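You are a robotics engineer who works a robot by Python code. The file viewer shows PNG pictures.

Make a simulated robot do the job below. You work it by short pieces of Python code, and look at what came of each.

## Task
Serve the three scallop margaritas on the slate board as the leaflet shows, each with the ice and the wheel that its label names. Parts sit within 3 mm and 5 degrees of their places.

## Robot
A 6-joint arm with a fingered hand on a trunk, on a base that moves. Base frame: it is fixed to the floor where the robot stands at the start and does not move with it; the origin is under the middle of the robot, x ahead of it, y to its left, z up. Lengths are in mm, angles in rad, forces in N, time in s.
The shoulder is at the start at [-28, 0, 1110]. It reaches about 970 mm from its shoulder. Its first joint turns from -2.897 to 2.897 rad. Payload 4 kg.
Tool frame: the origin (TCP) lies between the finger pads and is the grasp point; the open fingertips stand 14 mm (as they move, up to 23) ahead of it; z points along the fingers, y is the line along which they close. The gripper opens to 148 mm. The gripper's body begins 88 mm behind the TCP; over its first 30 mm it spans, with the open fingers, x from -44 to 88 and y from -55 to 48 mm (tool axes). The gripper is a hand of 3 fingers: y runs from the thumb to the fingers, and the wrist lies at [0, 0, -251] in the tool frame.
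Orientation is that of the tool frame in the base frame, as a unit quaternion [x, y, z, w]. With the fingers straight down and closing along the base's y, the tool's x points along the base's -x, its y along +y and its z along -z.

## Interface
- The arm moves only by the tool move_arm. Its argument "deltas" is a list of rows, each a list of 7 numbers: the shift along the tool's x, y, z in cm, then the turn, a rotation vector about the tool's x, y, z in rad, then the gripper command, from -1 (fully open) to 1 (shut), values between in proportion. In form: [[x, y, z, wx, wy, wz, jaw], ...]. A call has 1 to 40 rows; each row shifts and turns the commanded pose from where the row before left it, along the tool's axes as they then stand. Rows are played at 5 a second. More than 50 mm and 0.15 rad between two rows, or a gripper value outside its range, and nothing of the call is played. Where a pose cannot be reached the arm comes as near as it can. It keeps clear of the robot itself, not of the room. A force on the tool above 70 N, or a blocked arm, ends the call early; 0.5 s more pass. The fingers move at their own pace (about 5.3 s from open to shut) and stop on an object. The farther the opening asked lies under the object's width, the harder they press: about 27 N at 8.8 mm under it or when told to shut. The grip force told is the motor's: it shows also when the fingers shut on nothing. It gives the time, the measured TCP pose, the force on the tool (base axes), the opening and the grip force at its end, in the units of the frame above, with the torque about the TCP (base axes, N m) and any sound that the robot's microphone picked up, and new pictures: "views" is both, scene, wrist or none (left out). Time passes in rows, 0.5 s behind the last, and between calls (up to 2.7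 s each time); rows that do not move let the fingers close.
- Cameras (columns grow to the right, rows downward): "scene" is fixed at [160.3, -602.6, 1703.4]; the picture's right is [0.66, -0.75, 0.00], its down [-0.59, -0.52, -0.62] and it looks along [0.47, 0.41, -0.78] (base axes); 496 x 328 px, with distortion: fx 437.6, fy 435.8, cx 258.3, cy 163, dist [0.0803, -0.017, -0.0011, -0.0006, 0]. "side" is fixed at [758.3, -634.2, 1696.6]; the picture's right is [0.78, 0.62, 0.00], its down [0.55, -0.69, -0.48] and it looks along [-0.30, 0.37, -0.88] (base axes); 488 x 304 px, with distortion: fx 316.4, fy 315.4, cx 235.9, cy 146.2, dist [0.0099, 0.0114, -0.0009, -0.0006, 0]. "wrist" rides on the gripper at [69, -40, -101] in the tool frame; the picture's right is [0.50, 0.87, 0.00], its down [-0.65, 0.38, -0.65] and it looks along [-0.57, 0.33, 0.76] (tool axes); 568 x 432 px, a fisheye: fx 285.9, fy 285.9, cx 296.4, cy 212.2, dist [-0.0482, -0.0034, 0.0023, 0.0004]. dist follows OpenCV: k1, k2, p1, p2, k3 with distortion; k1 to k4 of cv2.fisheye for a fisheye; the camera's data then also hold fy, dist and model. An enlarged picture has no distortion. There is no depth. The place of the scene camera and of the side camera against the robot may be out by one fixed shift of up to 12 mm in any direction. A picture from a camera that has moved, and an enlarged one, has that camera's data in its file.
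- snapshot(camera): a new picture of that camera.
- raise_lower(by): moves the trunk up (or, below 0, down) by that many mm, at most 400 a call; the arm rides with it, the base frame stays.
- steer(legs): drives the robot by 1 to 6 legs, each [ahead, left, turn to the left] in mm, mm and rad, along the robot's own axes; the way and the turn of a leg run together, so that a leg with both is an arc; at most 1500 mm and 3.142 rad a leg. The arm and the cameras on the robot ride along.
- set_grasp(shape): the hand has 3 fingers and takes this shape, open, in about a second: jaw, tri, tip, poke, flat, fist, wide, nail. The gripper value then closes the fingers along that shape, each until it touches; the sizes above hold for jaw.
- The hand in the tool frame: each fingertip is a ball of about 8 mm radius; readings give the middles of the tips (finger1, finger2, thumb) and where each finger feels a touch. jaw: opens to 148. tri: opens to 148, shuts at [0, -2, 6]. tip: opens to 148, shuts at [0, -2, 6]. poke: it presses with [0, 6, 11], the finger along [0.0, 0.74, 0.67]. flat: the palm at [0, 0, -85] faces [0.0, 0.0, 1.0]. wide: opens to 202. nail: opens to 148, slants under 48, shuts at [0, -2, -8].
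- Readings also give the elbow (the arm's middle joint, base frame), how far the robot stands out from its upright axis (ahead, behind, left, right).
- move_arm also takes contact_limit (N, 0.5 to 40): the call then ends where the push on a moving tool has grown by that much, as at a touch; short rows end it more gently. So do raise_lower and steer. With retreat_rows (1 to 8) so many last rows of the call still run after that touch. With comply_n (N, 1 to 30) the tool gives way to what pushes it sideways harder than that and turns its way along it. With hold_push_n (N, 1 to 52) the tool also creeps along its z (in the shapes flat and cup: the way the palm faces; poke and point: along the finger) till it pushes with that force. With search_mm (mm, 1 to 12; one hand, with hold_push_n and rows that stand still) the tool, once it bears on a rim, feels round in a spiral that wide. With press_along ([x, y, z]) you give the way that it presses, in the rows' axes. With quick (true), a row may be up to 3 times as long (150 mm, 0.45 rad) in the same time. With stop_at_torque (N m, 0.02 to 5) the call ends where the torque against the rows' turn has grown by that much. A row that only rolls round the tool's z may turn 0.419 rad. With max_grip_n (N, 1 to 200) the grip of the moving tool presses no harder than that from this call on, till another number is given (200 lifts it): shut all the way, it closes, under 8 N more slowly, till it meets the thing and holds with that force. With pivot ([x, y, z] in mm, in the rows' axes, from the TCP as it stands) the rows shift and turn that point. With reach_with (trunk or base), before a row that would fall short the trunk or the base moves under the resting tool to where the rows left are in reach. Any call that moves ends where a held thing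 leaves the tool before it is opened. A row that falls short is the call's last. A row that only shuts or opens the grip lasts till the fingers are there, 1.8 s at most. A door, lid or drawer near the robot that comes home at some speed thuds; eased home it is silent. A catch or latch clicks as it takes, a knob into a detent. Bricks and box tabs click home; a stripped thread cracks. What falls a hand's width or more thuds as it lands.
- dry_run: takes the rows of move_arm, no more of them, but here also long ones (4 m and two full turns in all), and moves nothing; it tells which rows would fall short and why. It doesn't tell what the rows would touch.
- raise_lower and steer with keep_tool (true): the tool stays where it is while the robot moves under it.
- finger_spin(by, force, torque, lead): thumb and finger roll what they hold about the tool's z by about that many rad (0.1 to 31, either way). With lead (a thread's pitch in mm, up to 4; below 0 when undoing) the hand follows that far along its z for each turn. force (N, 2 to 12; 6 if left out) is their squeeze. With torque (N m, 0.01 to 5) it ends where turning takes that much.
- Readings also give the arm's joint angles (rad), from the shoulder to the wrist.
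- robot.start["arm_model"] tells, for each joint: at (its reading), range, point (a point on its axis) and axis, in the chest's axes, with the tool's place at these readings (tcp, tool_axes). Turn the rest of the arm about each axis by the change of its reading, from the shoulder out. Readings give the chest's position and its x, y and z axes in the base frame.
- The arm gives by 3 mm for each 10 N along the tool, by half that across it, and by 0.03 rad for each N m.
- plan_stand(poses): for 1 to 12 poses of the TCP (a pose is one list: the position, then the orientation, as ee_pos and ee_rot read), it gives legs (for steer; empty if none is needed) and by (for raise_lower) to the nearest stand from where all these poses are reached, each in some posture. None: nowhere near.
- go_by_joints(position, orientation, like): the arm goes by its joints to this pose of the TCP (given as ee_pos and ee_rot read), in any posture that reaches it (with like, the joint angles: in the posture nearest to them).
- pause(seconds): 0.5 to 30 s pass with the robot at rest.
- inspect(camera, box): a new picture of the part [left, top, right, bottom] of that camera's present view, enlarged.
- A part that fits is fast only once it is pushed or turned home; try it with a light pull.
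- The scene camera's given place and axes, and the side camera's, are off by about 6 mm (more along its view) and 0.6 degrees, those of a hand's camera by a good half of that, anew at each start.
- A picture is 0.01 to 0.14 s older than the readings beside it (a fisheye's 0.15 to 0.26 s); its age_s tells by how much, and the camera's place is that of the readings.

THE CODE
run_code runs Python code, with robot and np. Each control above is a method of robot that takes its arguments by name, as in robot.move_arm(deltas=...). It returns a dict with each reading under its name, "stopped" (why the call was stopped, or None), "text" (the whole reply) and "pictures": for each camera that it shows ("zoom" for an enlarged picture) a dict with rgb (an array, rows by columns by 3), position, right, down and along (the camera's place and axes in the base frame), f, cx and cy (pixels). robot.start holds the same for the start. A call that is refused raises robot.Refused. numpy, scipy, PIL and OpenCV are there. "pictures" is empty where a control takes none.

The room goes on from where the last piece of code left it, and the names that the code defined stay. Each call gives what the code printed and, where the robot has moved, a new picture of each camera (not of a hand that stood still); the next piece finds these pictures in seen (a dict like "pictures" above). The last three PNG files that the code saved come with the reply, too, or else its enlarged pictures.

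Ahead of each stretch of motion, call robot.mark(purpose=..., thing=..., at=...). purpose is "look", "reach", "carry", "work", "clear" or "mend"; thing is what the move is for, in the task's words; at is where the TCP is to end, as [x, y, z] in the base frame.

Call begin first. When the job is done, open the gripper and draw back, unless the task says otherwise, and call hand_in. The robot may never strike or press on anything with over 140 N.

Request:
begin()

```text
The code runs in /workdir/runs/start0.
t: 0.0
ee_pos: [117.3, -407.0, 1094.5]
ee_rot: [0.0, 1.0, 0.001, 0.001]
contact_force: [0.0, 0.3, 0.0]
moment: [0.01, -0.03, -0.04]
finger_gap: 148.3
gripper_force: 0.0
shape: jaw
fingertips: [[71.0, 40.4, 5.7], [-71.3, 40.6, 6.4], [0.1, -81.4, 6.2]]
joint angles: [1.306, 0.148, 0.0, 1.855, 0.159, 1.105, -2.946]
elbow: [50.3, -88.5, 1471.3]
trunk travel left (down, up): [-261.0, 56.0]
robot x, y, heading: [4.4, 3.0, 0.003]
stands out: [260.0, 287.0, 359.0, 499.0]
chest position: [-58.2, -1.0, 1114.6]
chest axes: [[0.9894, 0.0, -0.1455], [0.0, 1.0, 0.0], [0.1455, 0.0, 0.9894]]
at 0 s; pictures: scene, wrist, side
```

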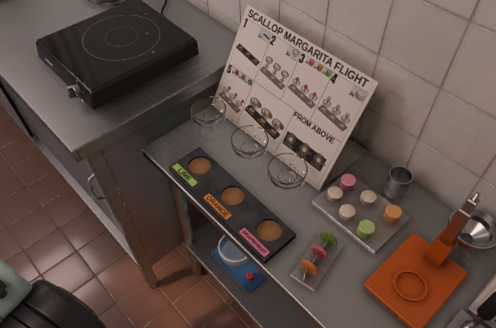

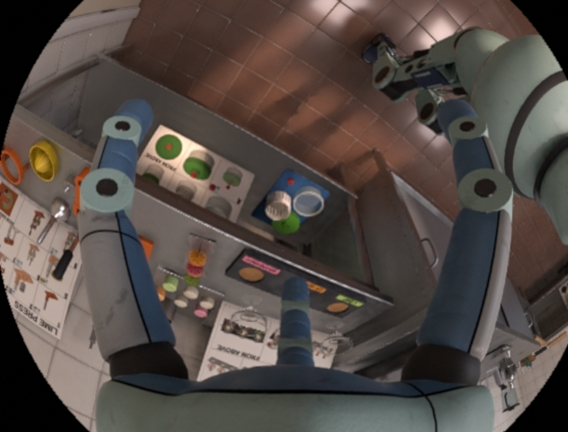

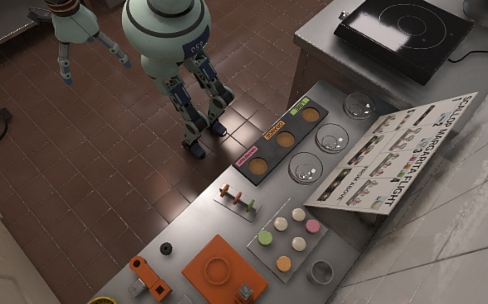

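```python
from PIL import Image
import cv2, json
print(robot.start.keys())
print(robot.start.get("arm_model"))
def save(rgb,name,s=1):
    im=Image.fromarray(np.asarray(rgb).astype(np.uint8))
    if s!=1: im=im.resize((int(im.width*s),int(im.height*s)),Image.LANCZOS)
    im.save(name)
r=robot.inspect(camera="scene",box=[210,0,390,190])
z=r["pictures"]["zoom"]; print({k:v for k,v in z.items() if k!='rgb'}, z['rgb'].shape)
save(z['rgb'],'a.png')
r=robot.inspect(camera="scene",box=[215,10,310,110]); save(r["pictures"]["zoom"]['rgb'],'b.png')
r=robot.inspect(camera="scene",box=[280,40,375,140]); save(r["pictures"]["zoom"]['rgb'],'c.png')
```

```text
dict_keys(['stopped', 'text', 't', 'ee_pos', 'ee_rot', 'contact_force', 'moment', 'finger_gap', 'gripper_force', 'shape', 'fingertips', 'joint angles', 'elbow', 'trunk travel left (down, up)', 'robot x, y, heading', 'stands out', 'chest position', 'chest axes', 'pictures', 'arm_model'])
{'at': [1.30603, 0.14783, 0.0, 1.85546, 0.1583, 1.10479, -2.94594], 'range': [[-2.86234, 2.86234], [-1.46608, 2.05949], [0.0, 0.0], [0.03491, 2.56563], [-2.86234, 2.86234], [-2.00713, 2.00713], [-3.00197, 3.00197]], 'point': [[30.0, 0.0, -167.5], [30.0, 0.0, 0.0], [34.3, -16.0, 111.1], [54.3, -89.5, 364.7], [84.7, -201.8, 352.9], [140.5, -407.8, 254.4], [150.7, -407.8, 185.1]], 'axis': [[0.0, 0.0, -1.0], [0.9652, 0.2616, 0.0], [0.0, 0.0, 0.0], [0.9652, 0.2616, 0.0], [0.2376, -0.8763, -0.4191], [0.9704, 0.1946, 0.1431], [0.1459, 0.0, -0.9893]], 'slides': [False, False, False, False, False, False, False], 'tcp': [177.1, -407.8, 6.4], 'tool_axes': [[-0.9893, -0.0002, -0.1459], [-0.0001, 1.0, -0.0001], [0.1459, 0.0, -0.9893]]}
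{'position': array([ 160.3, -602.6, 1703.4]), 'right': array([ 0.6627, -0.7489,  0.    ]), 'down': array([-0.5859, -0.5185, -0.6228]), 'along': array([ 0.4664,  0.4127, -0.7824]), 'f': 751.7, 'cx': 177.0, 'cy': 277.6, 'age_s': 0.099} (324, 496, 3)
at 0 s; pictures: a.png, b.png, c.png
```

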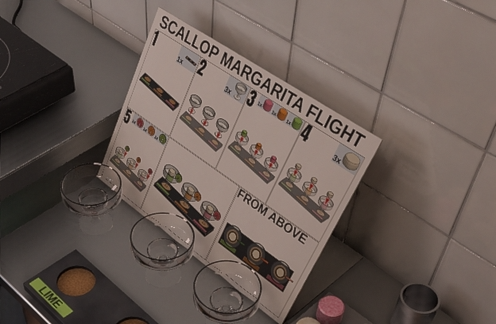

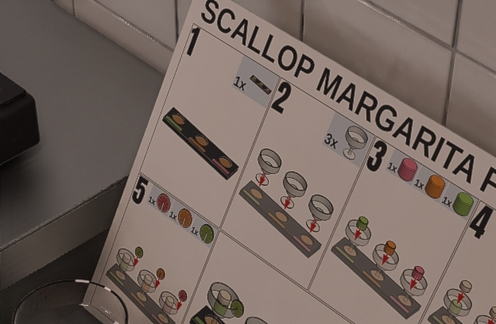

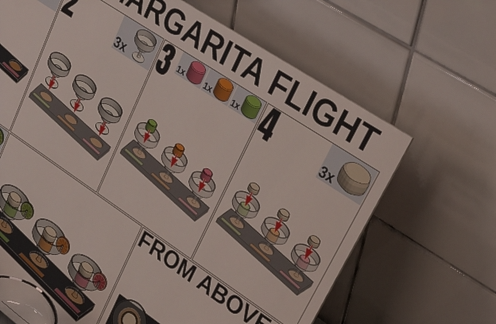

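```python
def zoom(cam,box,name,s=2):
    r=robot.inspect(camera=cam,box=list(box)); z=r["pictures"]["zoom"]; 
    if name: save(z['rgb'],name,s)
    return z
zoom("scene",[215,55,275,115],'a.png')
zoom("scene",[235,90,300,145],'b.png')
zoom("scene",[272,115,345,180],'c.png')
```

```text
at 0 s; pictures: a.png, b.png, c.png
```

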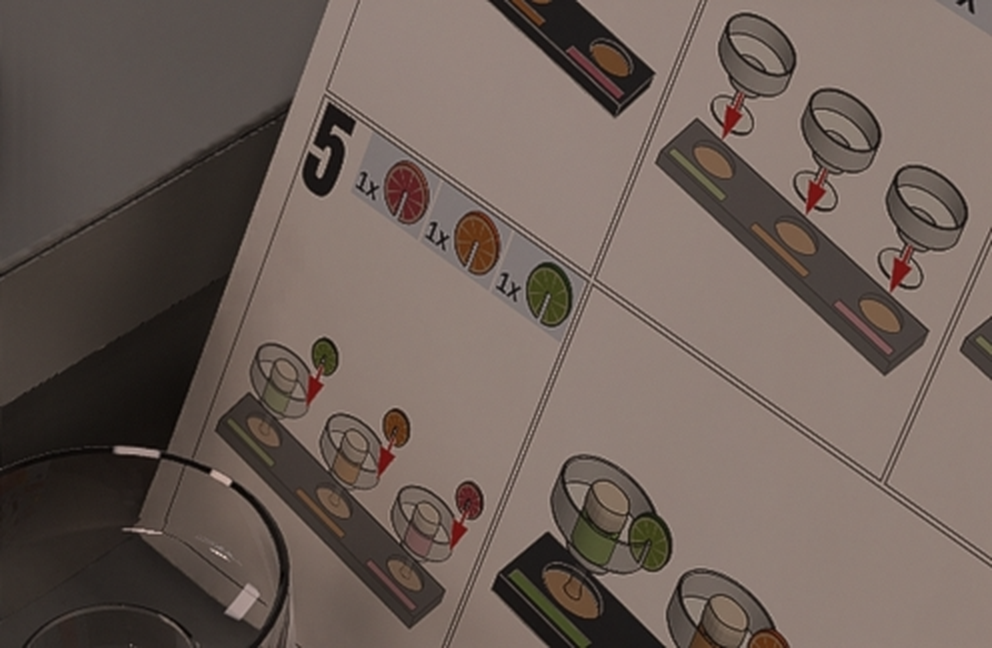

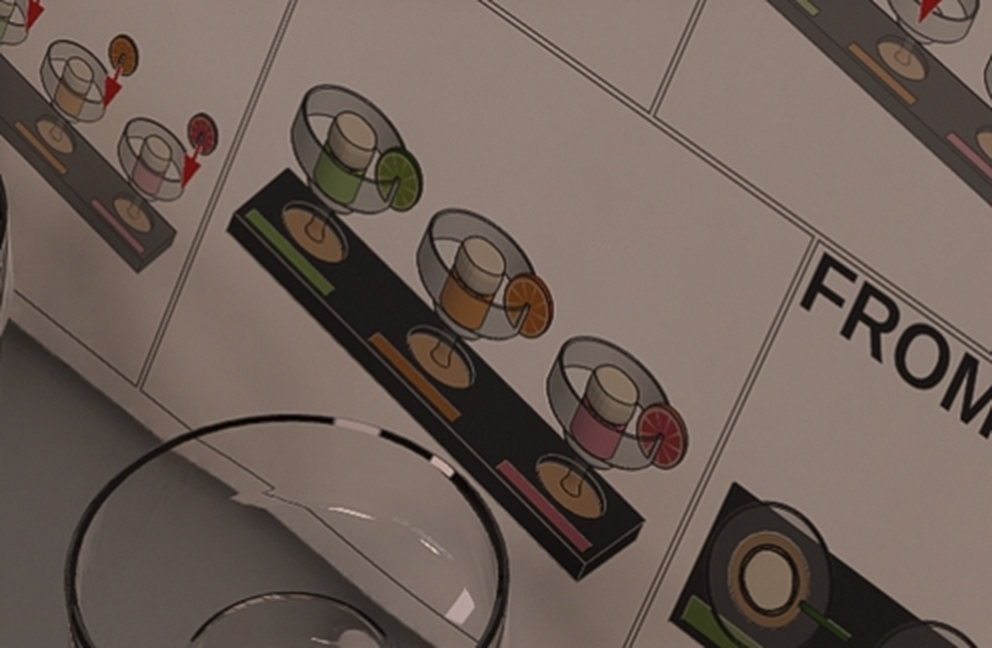

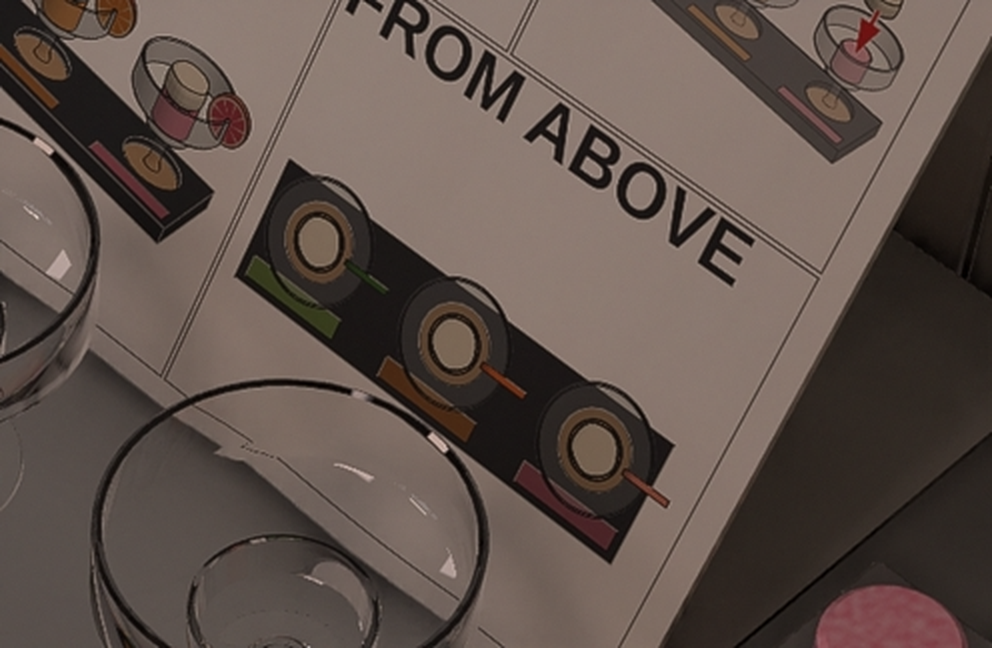

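```python
zoom("scene",[160,140,305,270],'a.png')
zoom("scene",[280,220,360,295],'b.png')
zoom("scene",[310,165,420,255],'c.png')
```

```text
at 0 s; pictures: a.png, b.png, c.png
```

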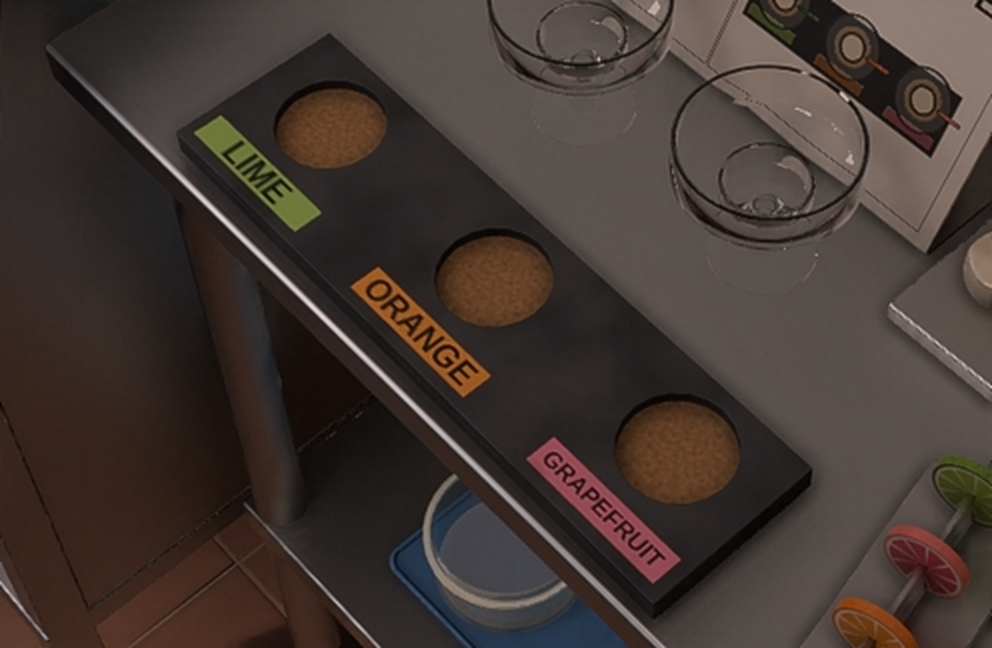

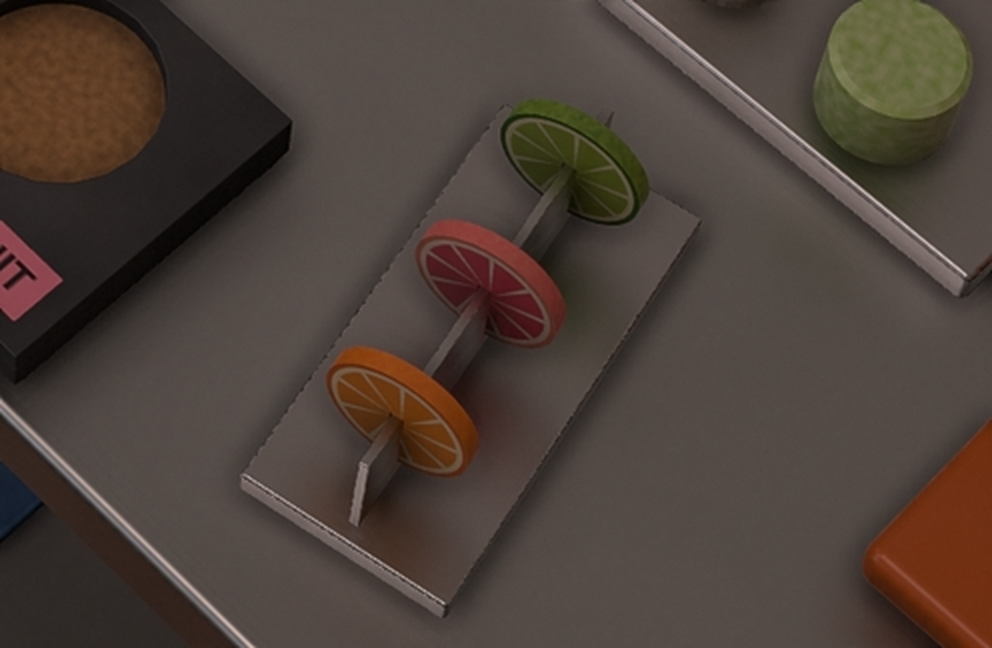

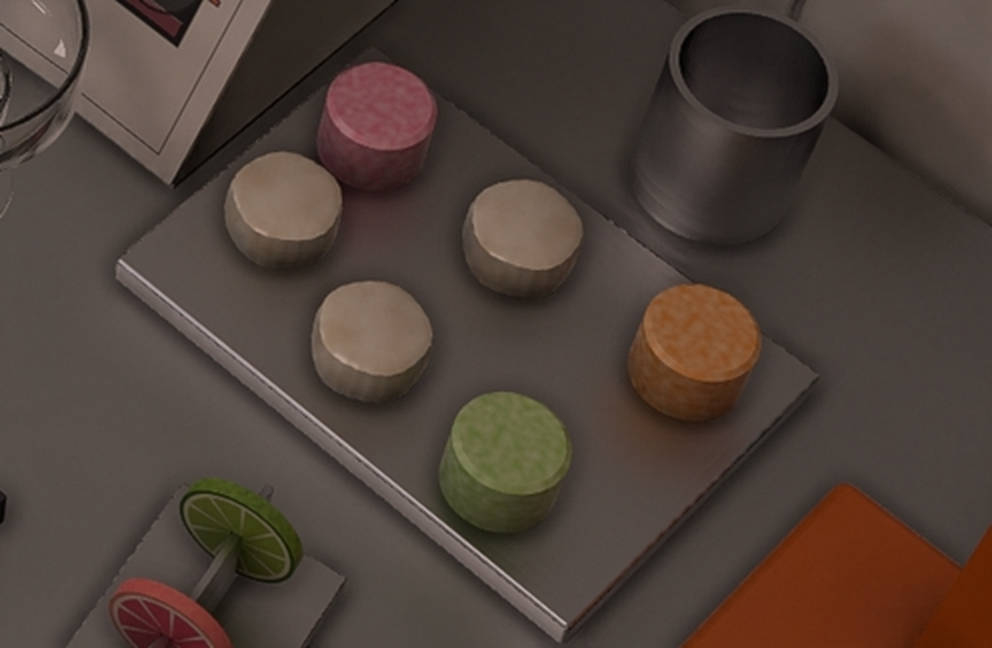

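```python
zoom("side",[225,85,385,195],'a.png')
zoom("side",[205,175,275,225],'b.png')
zoom("side",[245,195,340,285],'c.png')
```

```text
at 0 s; pictures: a.png, b.png, c.png
```

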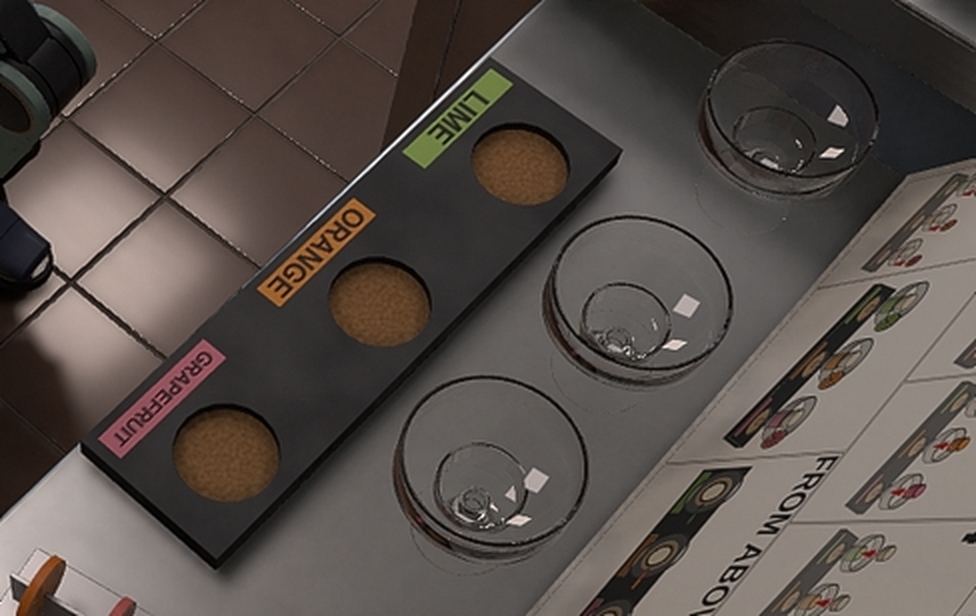

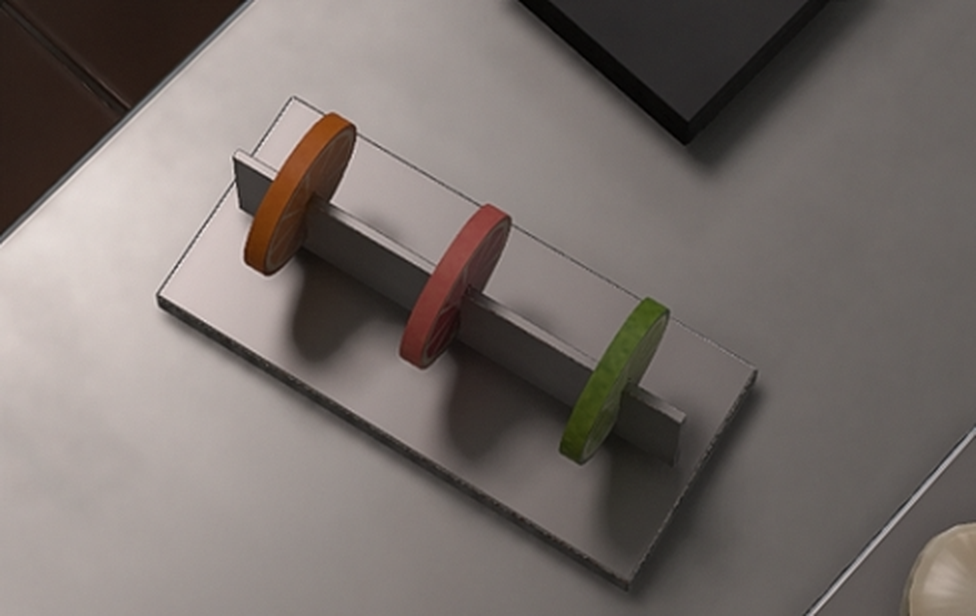

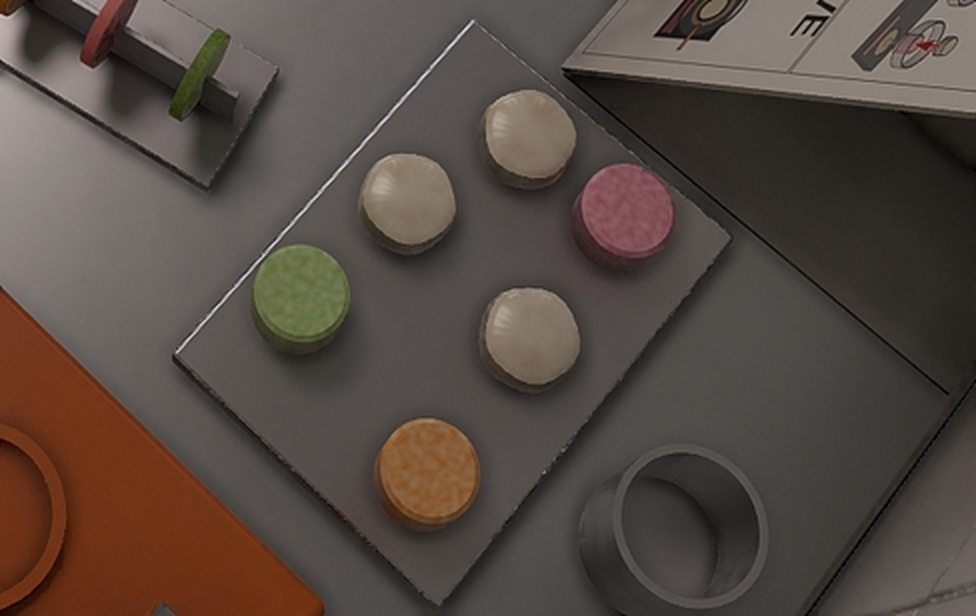

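```python
import time
from scipy.spatial.transform import Rotation as Rot
from scipy.optimize import least_squares
for c,p in robot.start['pictures'].items(): print(c,{k:v for k,v in p.items() if k!='rgb'})
t=time.time()
for box in ([200,140,282,194],[200,140,260,180],[200,140,240,166]):
    z=zoom("scene",box,None); print({k:v for k,v in z.items() if k in('f','cx','cy')},z['rgb'].shape)
z=zoom("side",[240,140,321,191],None); print({k:v for k,v in z.items() if k!='rgb'},z['rgb'].shape)
z=zoom("wrist",[150,220,380,380],'a.png'); print({k:v for k,v in z.items() if k!='rgb'},z['rgb'].shape)
print(time.time()-t)
```

```text
scene {'position': array([ 160.3, -602.6, 1703.4]), 'right': array([ 0.6627, -0.7489,  0.    ]), 'down': array([-0.5859, -0.5185, -0.6228]), 'along': array([ 0.4664,  0.4127, -0.7824]), 'f': 437.6, 'cx': 258.3, 'cy': 163.0, 'fy': 435.8, 'dist': array([ 0.0803, -0.017 , -0.0011, -0.0006,  0.    ]), 'model': 'radial', 'age_s': 0.099}
wrist {'position': array([  49.7, -446.5, 1196. ]), 'right': array([-0.5007,  0.8655, -0.0014]), 'down': array([0.654 , 0.3794, 0.6544]), 'along': array([ 0.567 ,  0.3269, -0.7561]), 'f': 285.9, 'cx': 296.4, 'cy': 212.2, 'fy': 285.9, 'dist': array([-0.0482, -0.0034,  0.0023,  0.0004]), 'model': 'fisheye', 'age_s': 0.201}
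side {'position': array([ 758.3, -634.2, 1696.6]), 'right': array([0.7825, 0.6227, 0.    ]), 'down': array([ 0.5478, -0.6884, -0.4754]), 'along': array([-0.296 ,  0.372 , -0.8798]), 'f': 316.4, 'cx': 235.9, 'cy': 146.2, 'fy': 315.4, 'dist': array([ 0.0099,  0.0114, -0.0009, -0.0006,  0.    ]), 'model': 'radial', 'age_s': 0.062}
{'f': 2620.4, 'cx': 351.2, 'cy': 138.0} (324, 496, 3)
{'f': 3538.1, 'cx': 476.3, 'cy': 186.4} (324, 496, 3)
{'f': 5433.1, 'cx': 722.8, 'cy': 286.5} (324, 496, 3)
{'position': array([ 758.3, -634.2, 1696.6]), 'right': array([0.7825, 0.6227, 0.    ]), 'down': array([ 0.5478, -0.6884, -0.4754]), 'along': array([-0.296 ,  0.372 , -0.8798]), 'f': 1905.2, 'cx': -24.7, 'cy': 37.3, 'age_s': 0.062} (308, 488, 3)
{'position': array([  49.7, -446.5, 1196. ]), 'right': array([-0.5007,  0.8655, -0.0014]), 'down': array([0.654 , 0.3794, 0.6544]), 'along': array([ 0.567 ,  0.3269, -0.7561]), 'f': 547.8, 'cx': 374.0, 'cy': 61.8, 'age_s': 0.201} (568, 568, 3)
3.5788307189941406
at 0 s; pictures: a.png
```

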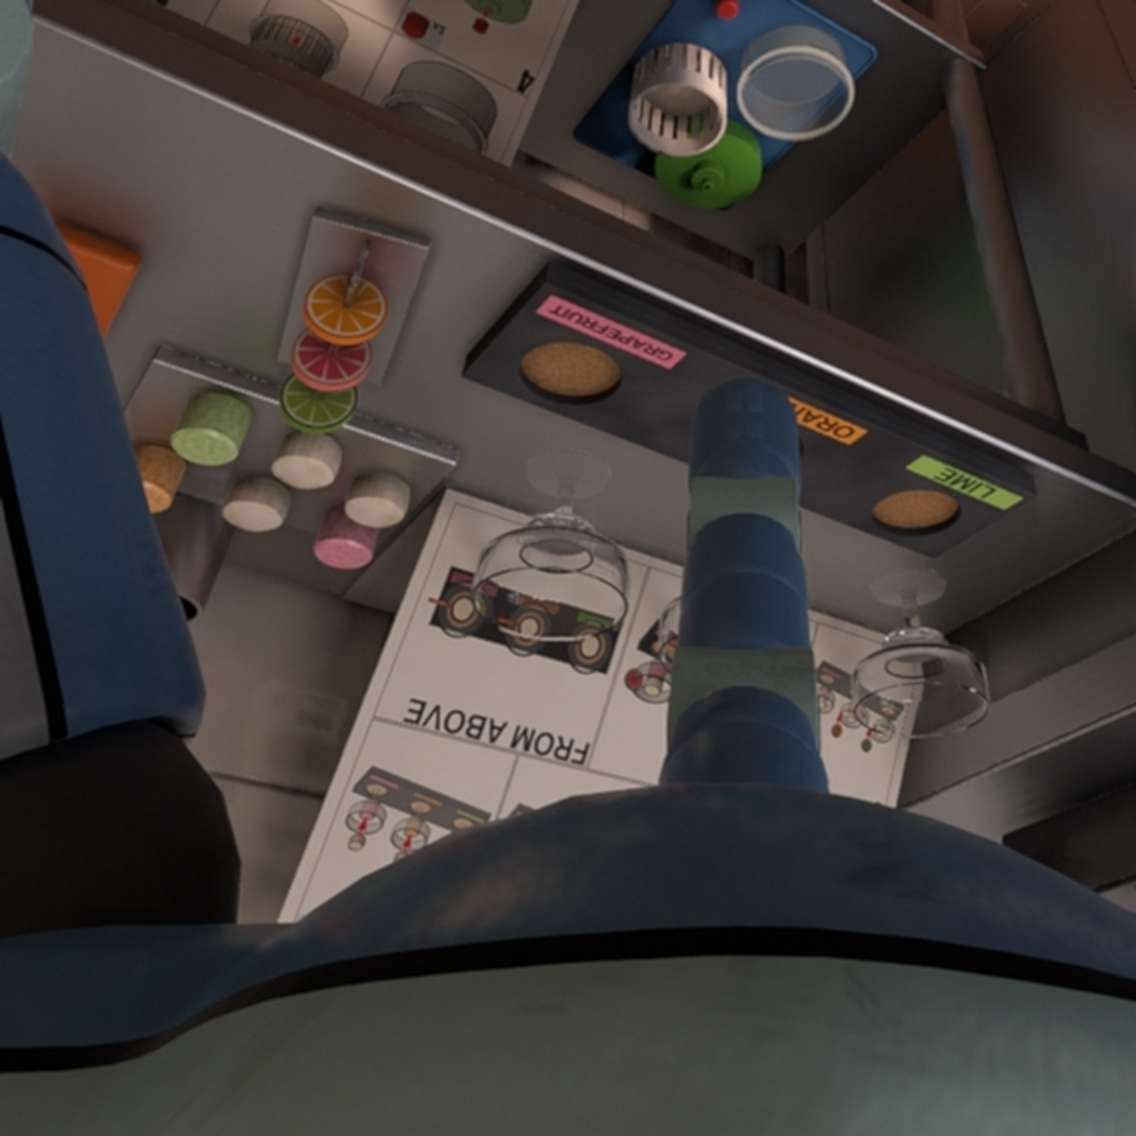

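```python
def camR(c):
    R=np.array([c['right'],c['down'],c['along']],float).T
    u,s,vt=np.linalg.svd(R); return u@vt
def Kmat(c): return np.array([[c['f'],0,c['cx']],[0,c['f'],c['cy']],[0,0,1.]])
def proj(c,P):
    P=np.atleast_2d(np.array(P,float)); q=(P-c['position'])@camR(c)
    return np.c_[c['f']*q[:,0]/q[:,2]+c['cx'],c['f']*q[:,1]/q[:,2]+c['cy']]
def ray(c,uv):
    d=camR(c)@np.array([(uv[0]-c['cx'])/c['f'],(uv[1]-c['cy'])/c['f'],1.]); return np.array(c['position'],float),d/np.linalg.norm(d)
def onz(c,uv,z):
    o,d=ray(c,uv); return o+d*(z-o[2])/d[2]
def tri(obs):
    A=np.zeros((3,3));b=np.zeros(3);rs=[ray(c,uv) for c,uv in obs]
    for o,d in rs:
        M=np.eye(3)-np.outer(d,d);A+=M;b+=M@o
    P=np.linalg.solve(A,b)
    return P,[float(np.linalg.norm(np.cross(P-o,d))) for o,d in rs]
def rawproj(c,P):
    P=np.atleast_2d(np.array(P,float)); q=(P-c['position'])@camR(c)
    K=np.array([[c['f'],0,c['cx']],[0,c['fy'],c['cy']],[0,0,1.]])
    if c['model']=='fisheye':
        r=np.hypot(q[:,0],q[:,1]); th=np.arctan2(r,q[:,2]); k=c['dist']
        td=th*(1+k[0]*th**2+k[1]*th**4+k[2]*th**6+k[3]*th**8)
        return np.c_[c['f']*td*q[:,0]/r+c['cx'],c['fy']*td*q[:,1]/r+c['cy']]
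    return cv2.projectPoints(q,np.zeros(3),np.zeros(3),K,np.array(c['dist'],float))[0][:,0]
def tiles(cam,box,w,h,ov=0.15):
    nx=max(1,int(np.ceil((box[2]-box[0]-w*ov)/(w*(1-ov))))); ny=max(1,int(np.ceil((box[3]-box[1]-h*ov)/(h*(1-ov)))))
    out=[]
    for y in np.linspace(box[1],box[3]-h,ny):
        for x in np.linspace(box[0],box[2]-w,nx):
            out.append(zoom(cam,[int(x),int(y),int(x)+w,int(y)+h],None))
    return out
def view(ts,P,mm,size=(900,900),up=None,gain=1.0):
    # virtual pinhole aimed at P covering mm across
    if isinstance(ts,dict): ts=[ts]
    c=ts[0]; a=np.array(P,float)-c['position']; D=np.linalg.norm(a); a/=D
    u=np.array([0,0,1.]) if up is None else np.array(up,float)
    r=np.cross(a,u); r/=np.linalg.norm(r); d=np.cross(a,r)
    v=dict(position=np.array(c['position'],float),right=r,down=d,along=a,f=size[0]*D/mm,cx=size[0]/2,cy=size[1]/2)
    acc=np.zeros((size[1],size[0],3));ws=np.zeros((size[1],size[0]))
    for t_ in ts:
        H=Kmat(t_)@camR(t_).T@camR(v)@np.linalg.inv(Kmat(v))
        h_,w_=t_['rgb'].shape[:2]
        wt=np.outer(np.minimum(np.arange(h_),np.arange(h_)[::-1]),np.minimum(np.arange(w_),np.arange(w_)[::-1])).astype(np.float32)
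        im=cv2.warpPerspective(t_['rgb'].astype(np.float32),H,size,flags=cv2.INTER_CUBIC|cv2.WARP_INVERSE_MAP)
        w2=cv2.warpPerspective(wt,H,size,flags=cv2.INTER_LINEAR|cv2.WARP_INVERSE_MAP)
        acc+=im*w2[...,None];ws+=w2
    v['rgb']=np.clip(gain*acc/np.maximum(ws,1e-6)[...,None],0,255).astype(np.uint8)
    return v
t=time.time()
T0={}
T0['scene']=tiles('scene',[135,0,425,300],82,54)
T0['side']=tiles('side',[200,75,400,290],81,51)
T0['wrist']=tiles('wrist',[140,220,400,385],90,70)
print(time.time()-t,[len(v) for v in T0.values()])
P,_=tri([(zoom('scene',[160,140,305,270],None),(678/2,450/2)),(zoom("side",[225,85,385,195],None),(227/2,455/2))]);print(P,_)
```

```text
26.329141855239868 [28, 15, 12]
[ 558.83736752 -279.52336789  815.69546167] [5.073723073189707, 5.073723073189584]
at 0 s; pictures: 073_zoom.png, 074_zoom.png, 075_zoom.png
```

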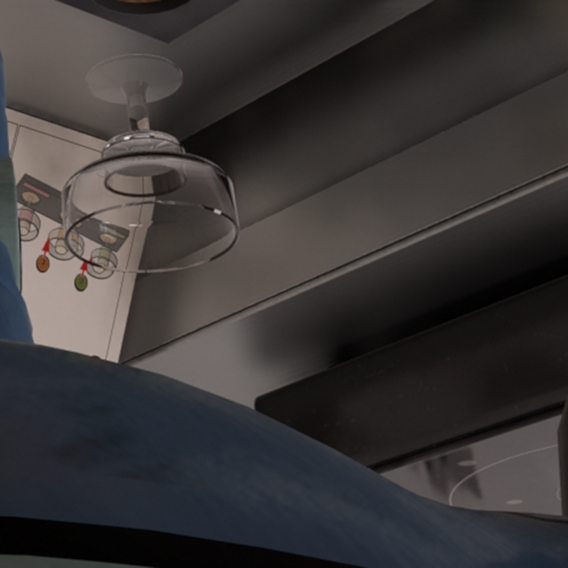

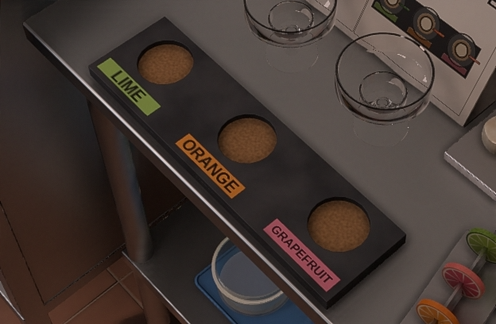

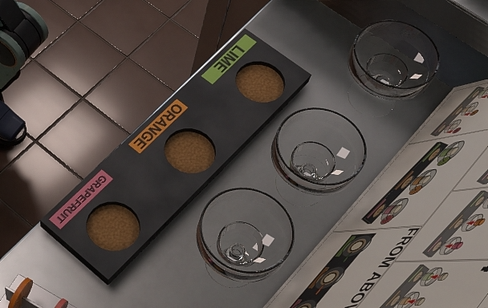

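```python
V1={c:view(T0[c],[555,-170,820],400,(1200,900),gain=1.5) for c in T0}
for n,c in zip('abc',V1): save(V1[c]['rgb'],n+'.png')
```

```text
at 0 s; pictures: a.png, b.png, c.png
```

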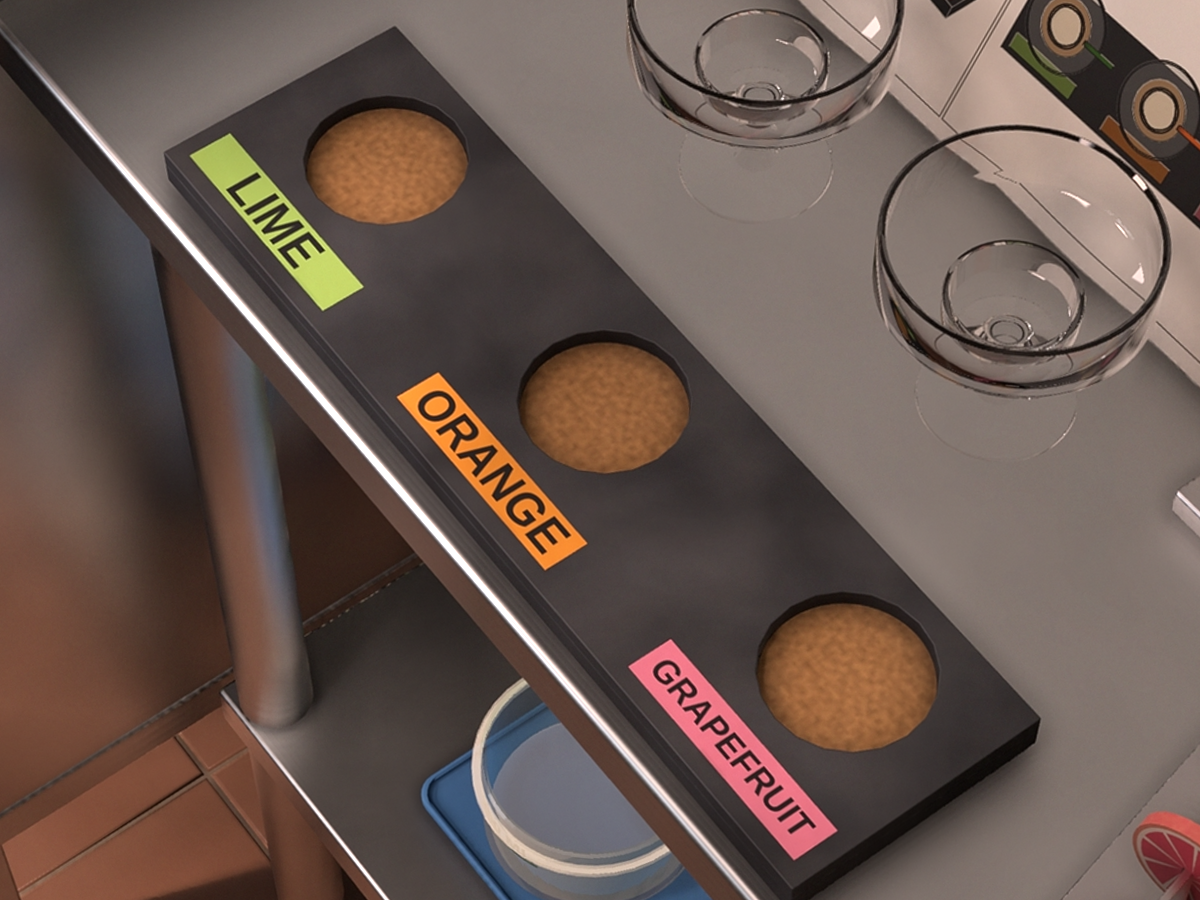

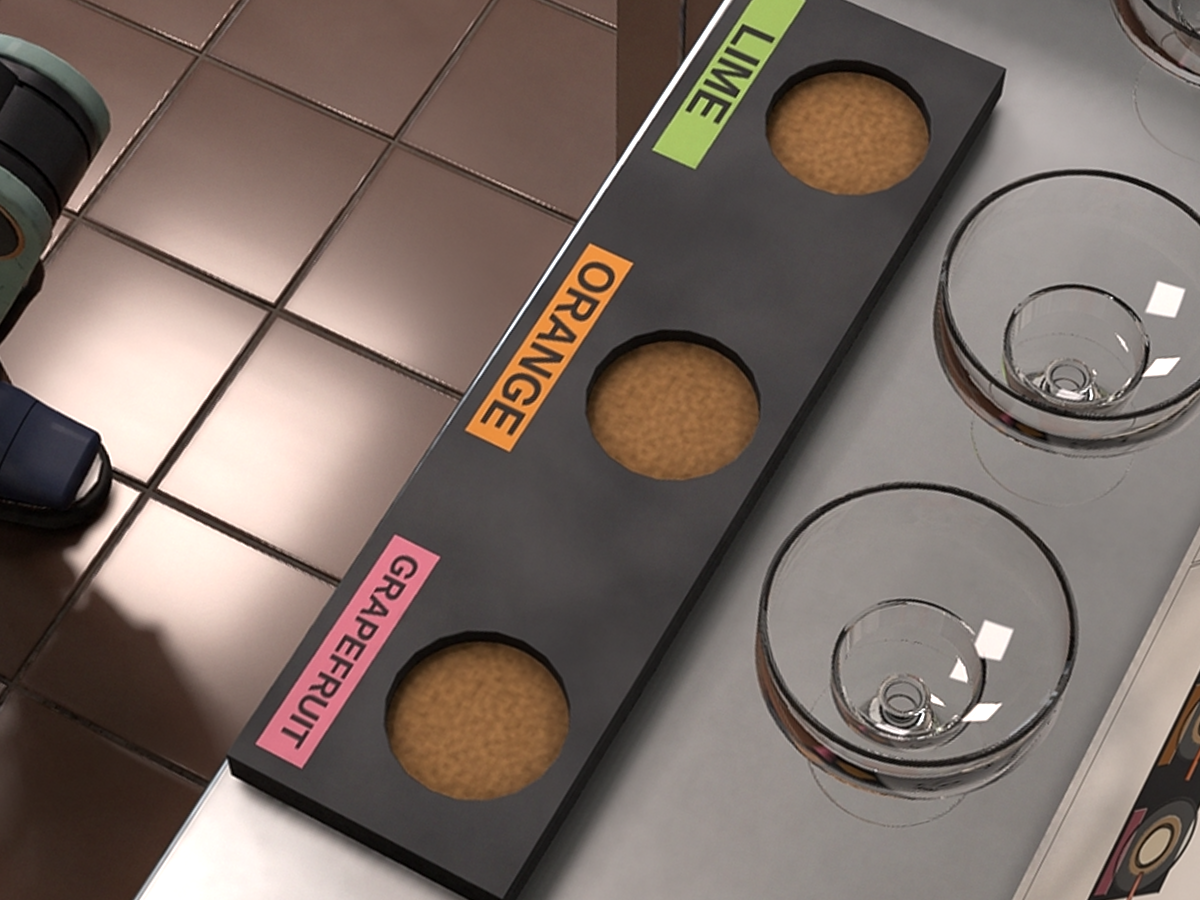

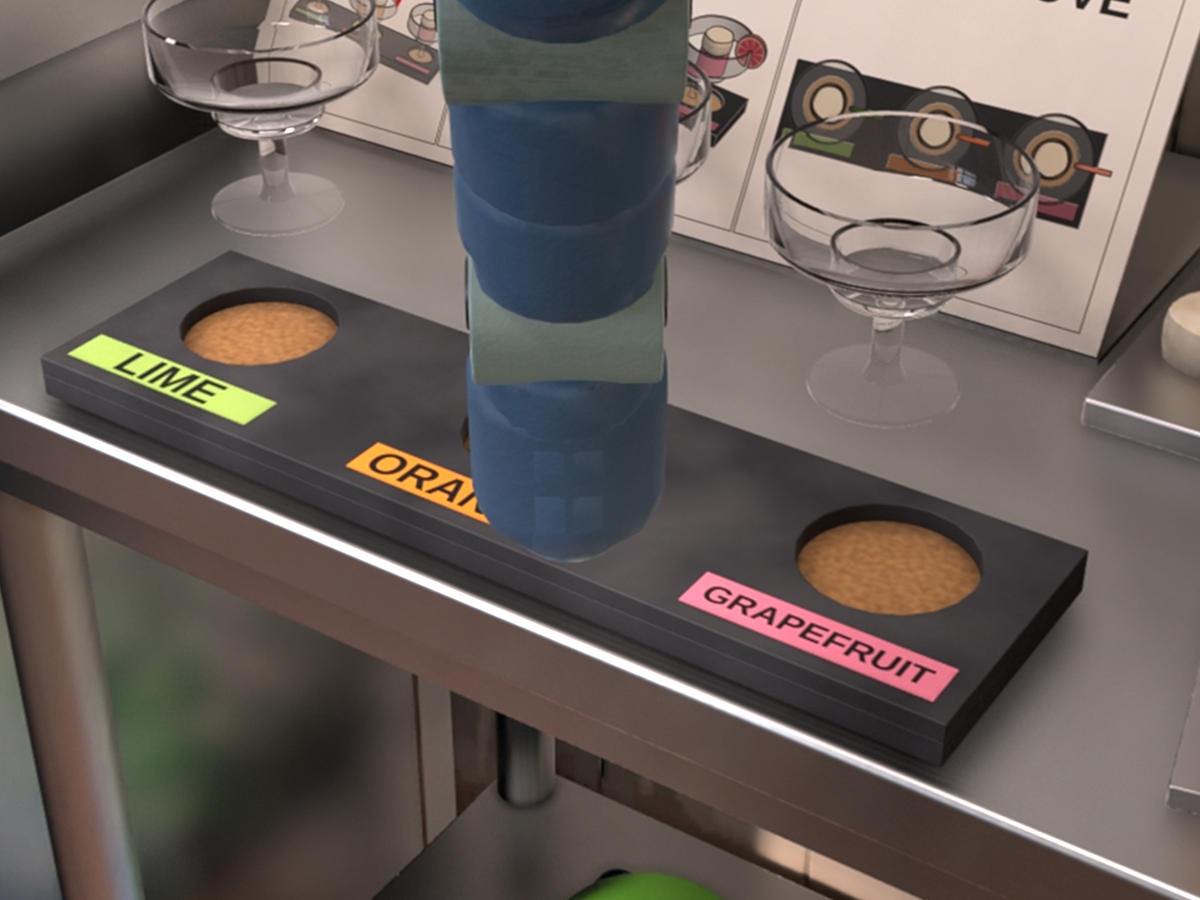

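```python
V2={c:view(T0[c],[680,-400,830],330,(1200,900),gain=1.5) for c in T0}
for n,c in zip('abc',V2): save(V2[c]['rgb'],n+'.png')
```

```text
at 0 s; pictures: a.png, b.png, c.png
```

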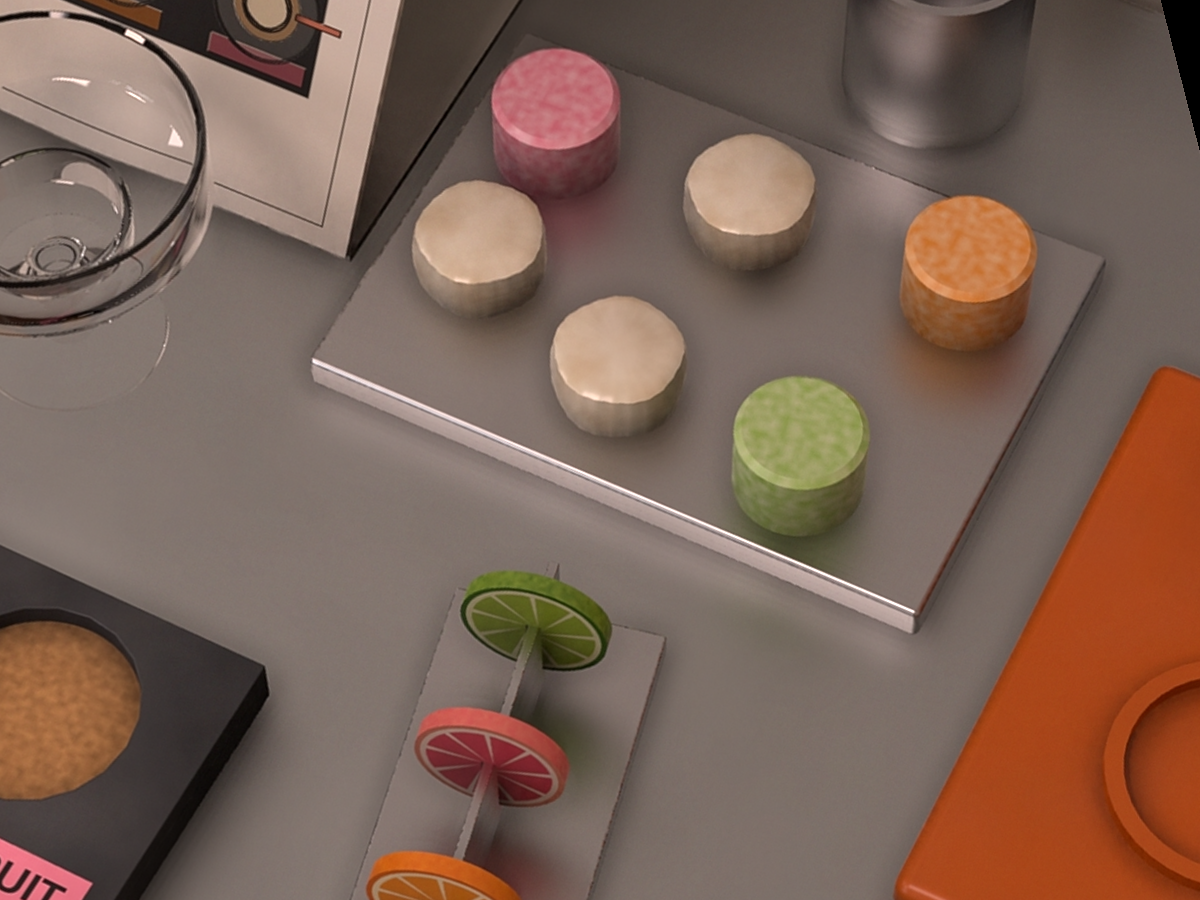

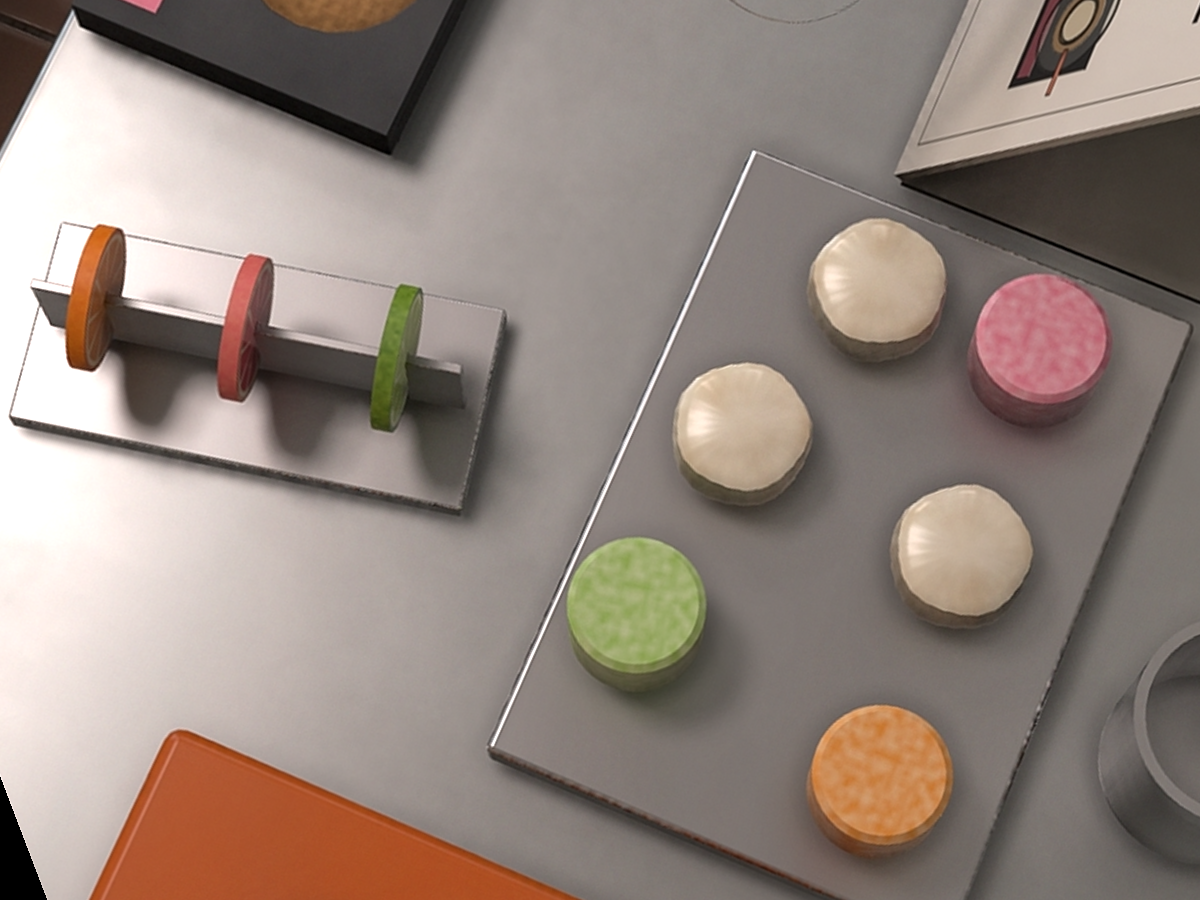

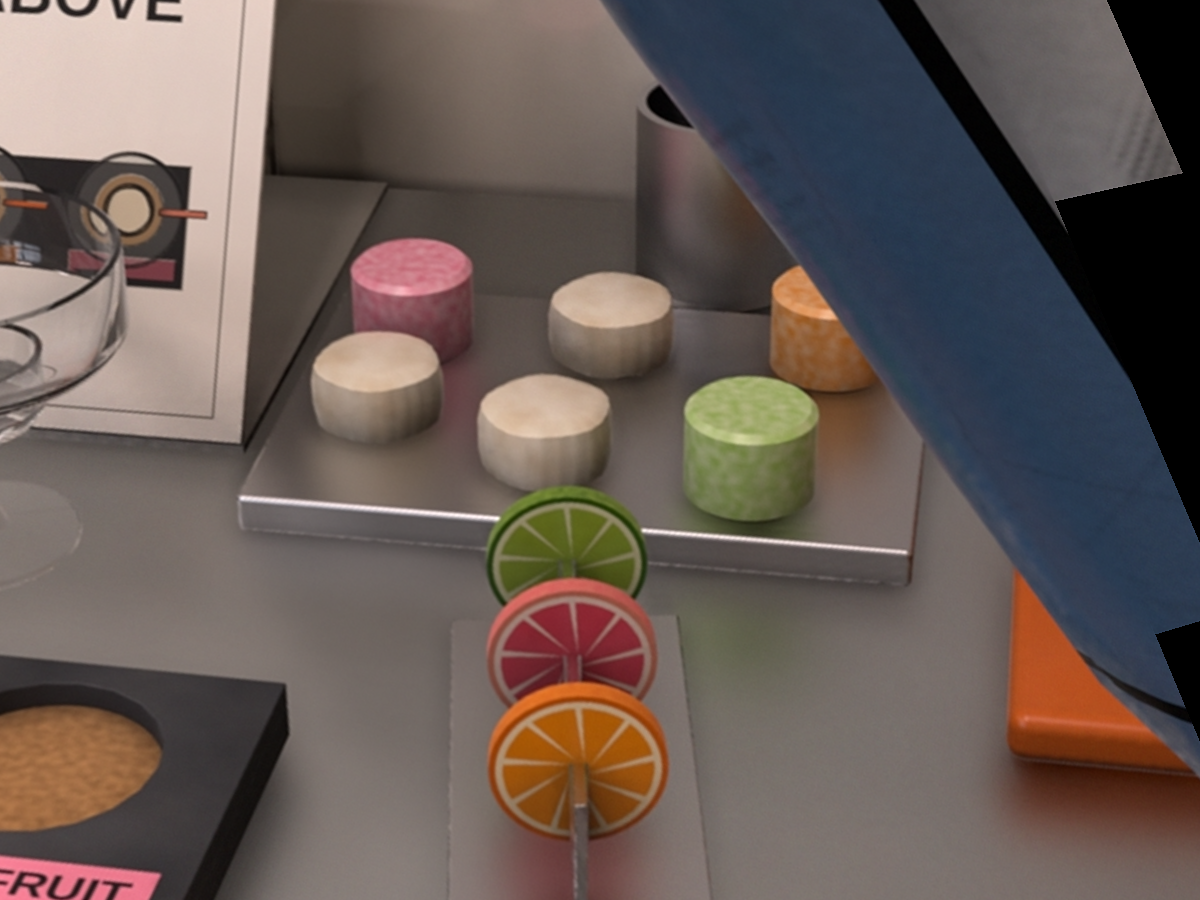

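```python
T0h=tiles('side',[40,0,140,95],81,51)
Vh=view(T0h,[117,-407,1120],330,(1100,1000),gain=1.6); save(Vh['rgb'],'a.png')
V3={c:view(T0[c],[790,-130,930],520,(1200,1000),gain=1.5) for c in T0}
save(V3['scene']['rgb'],'b.png');save(V3['side']['rgb'],'c.png')
```

```text
at 0 s; pictures: a.png, b.png, c.png
```

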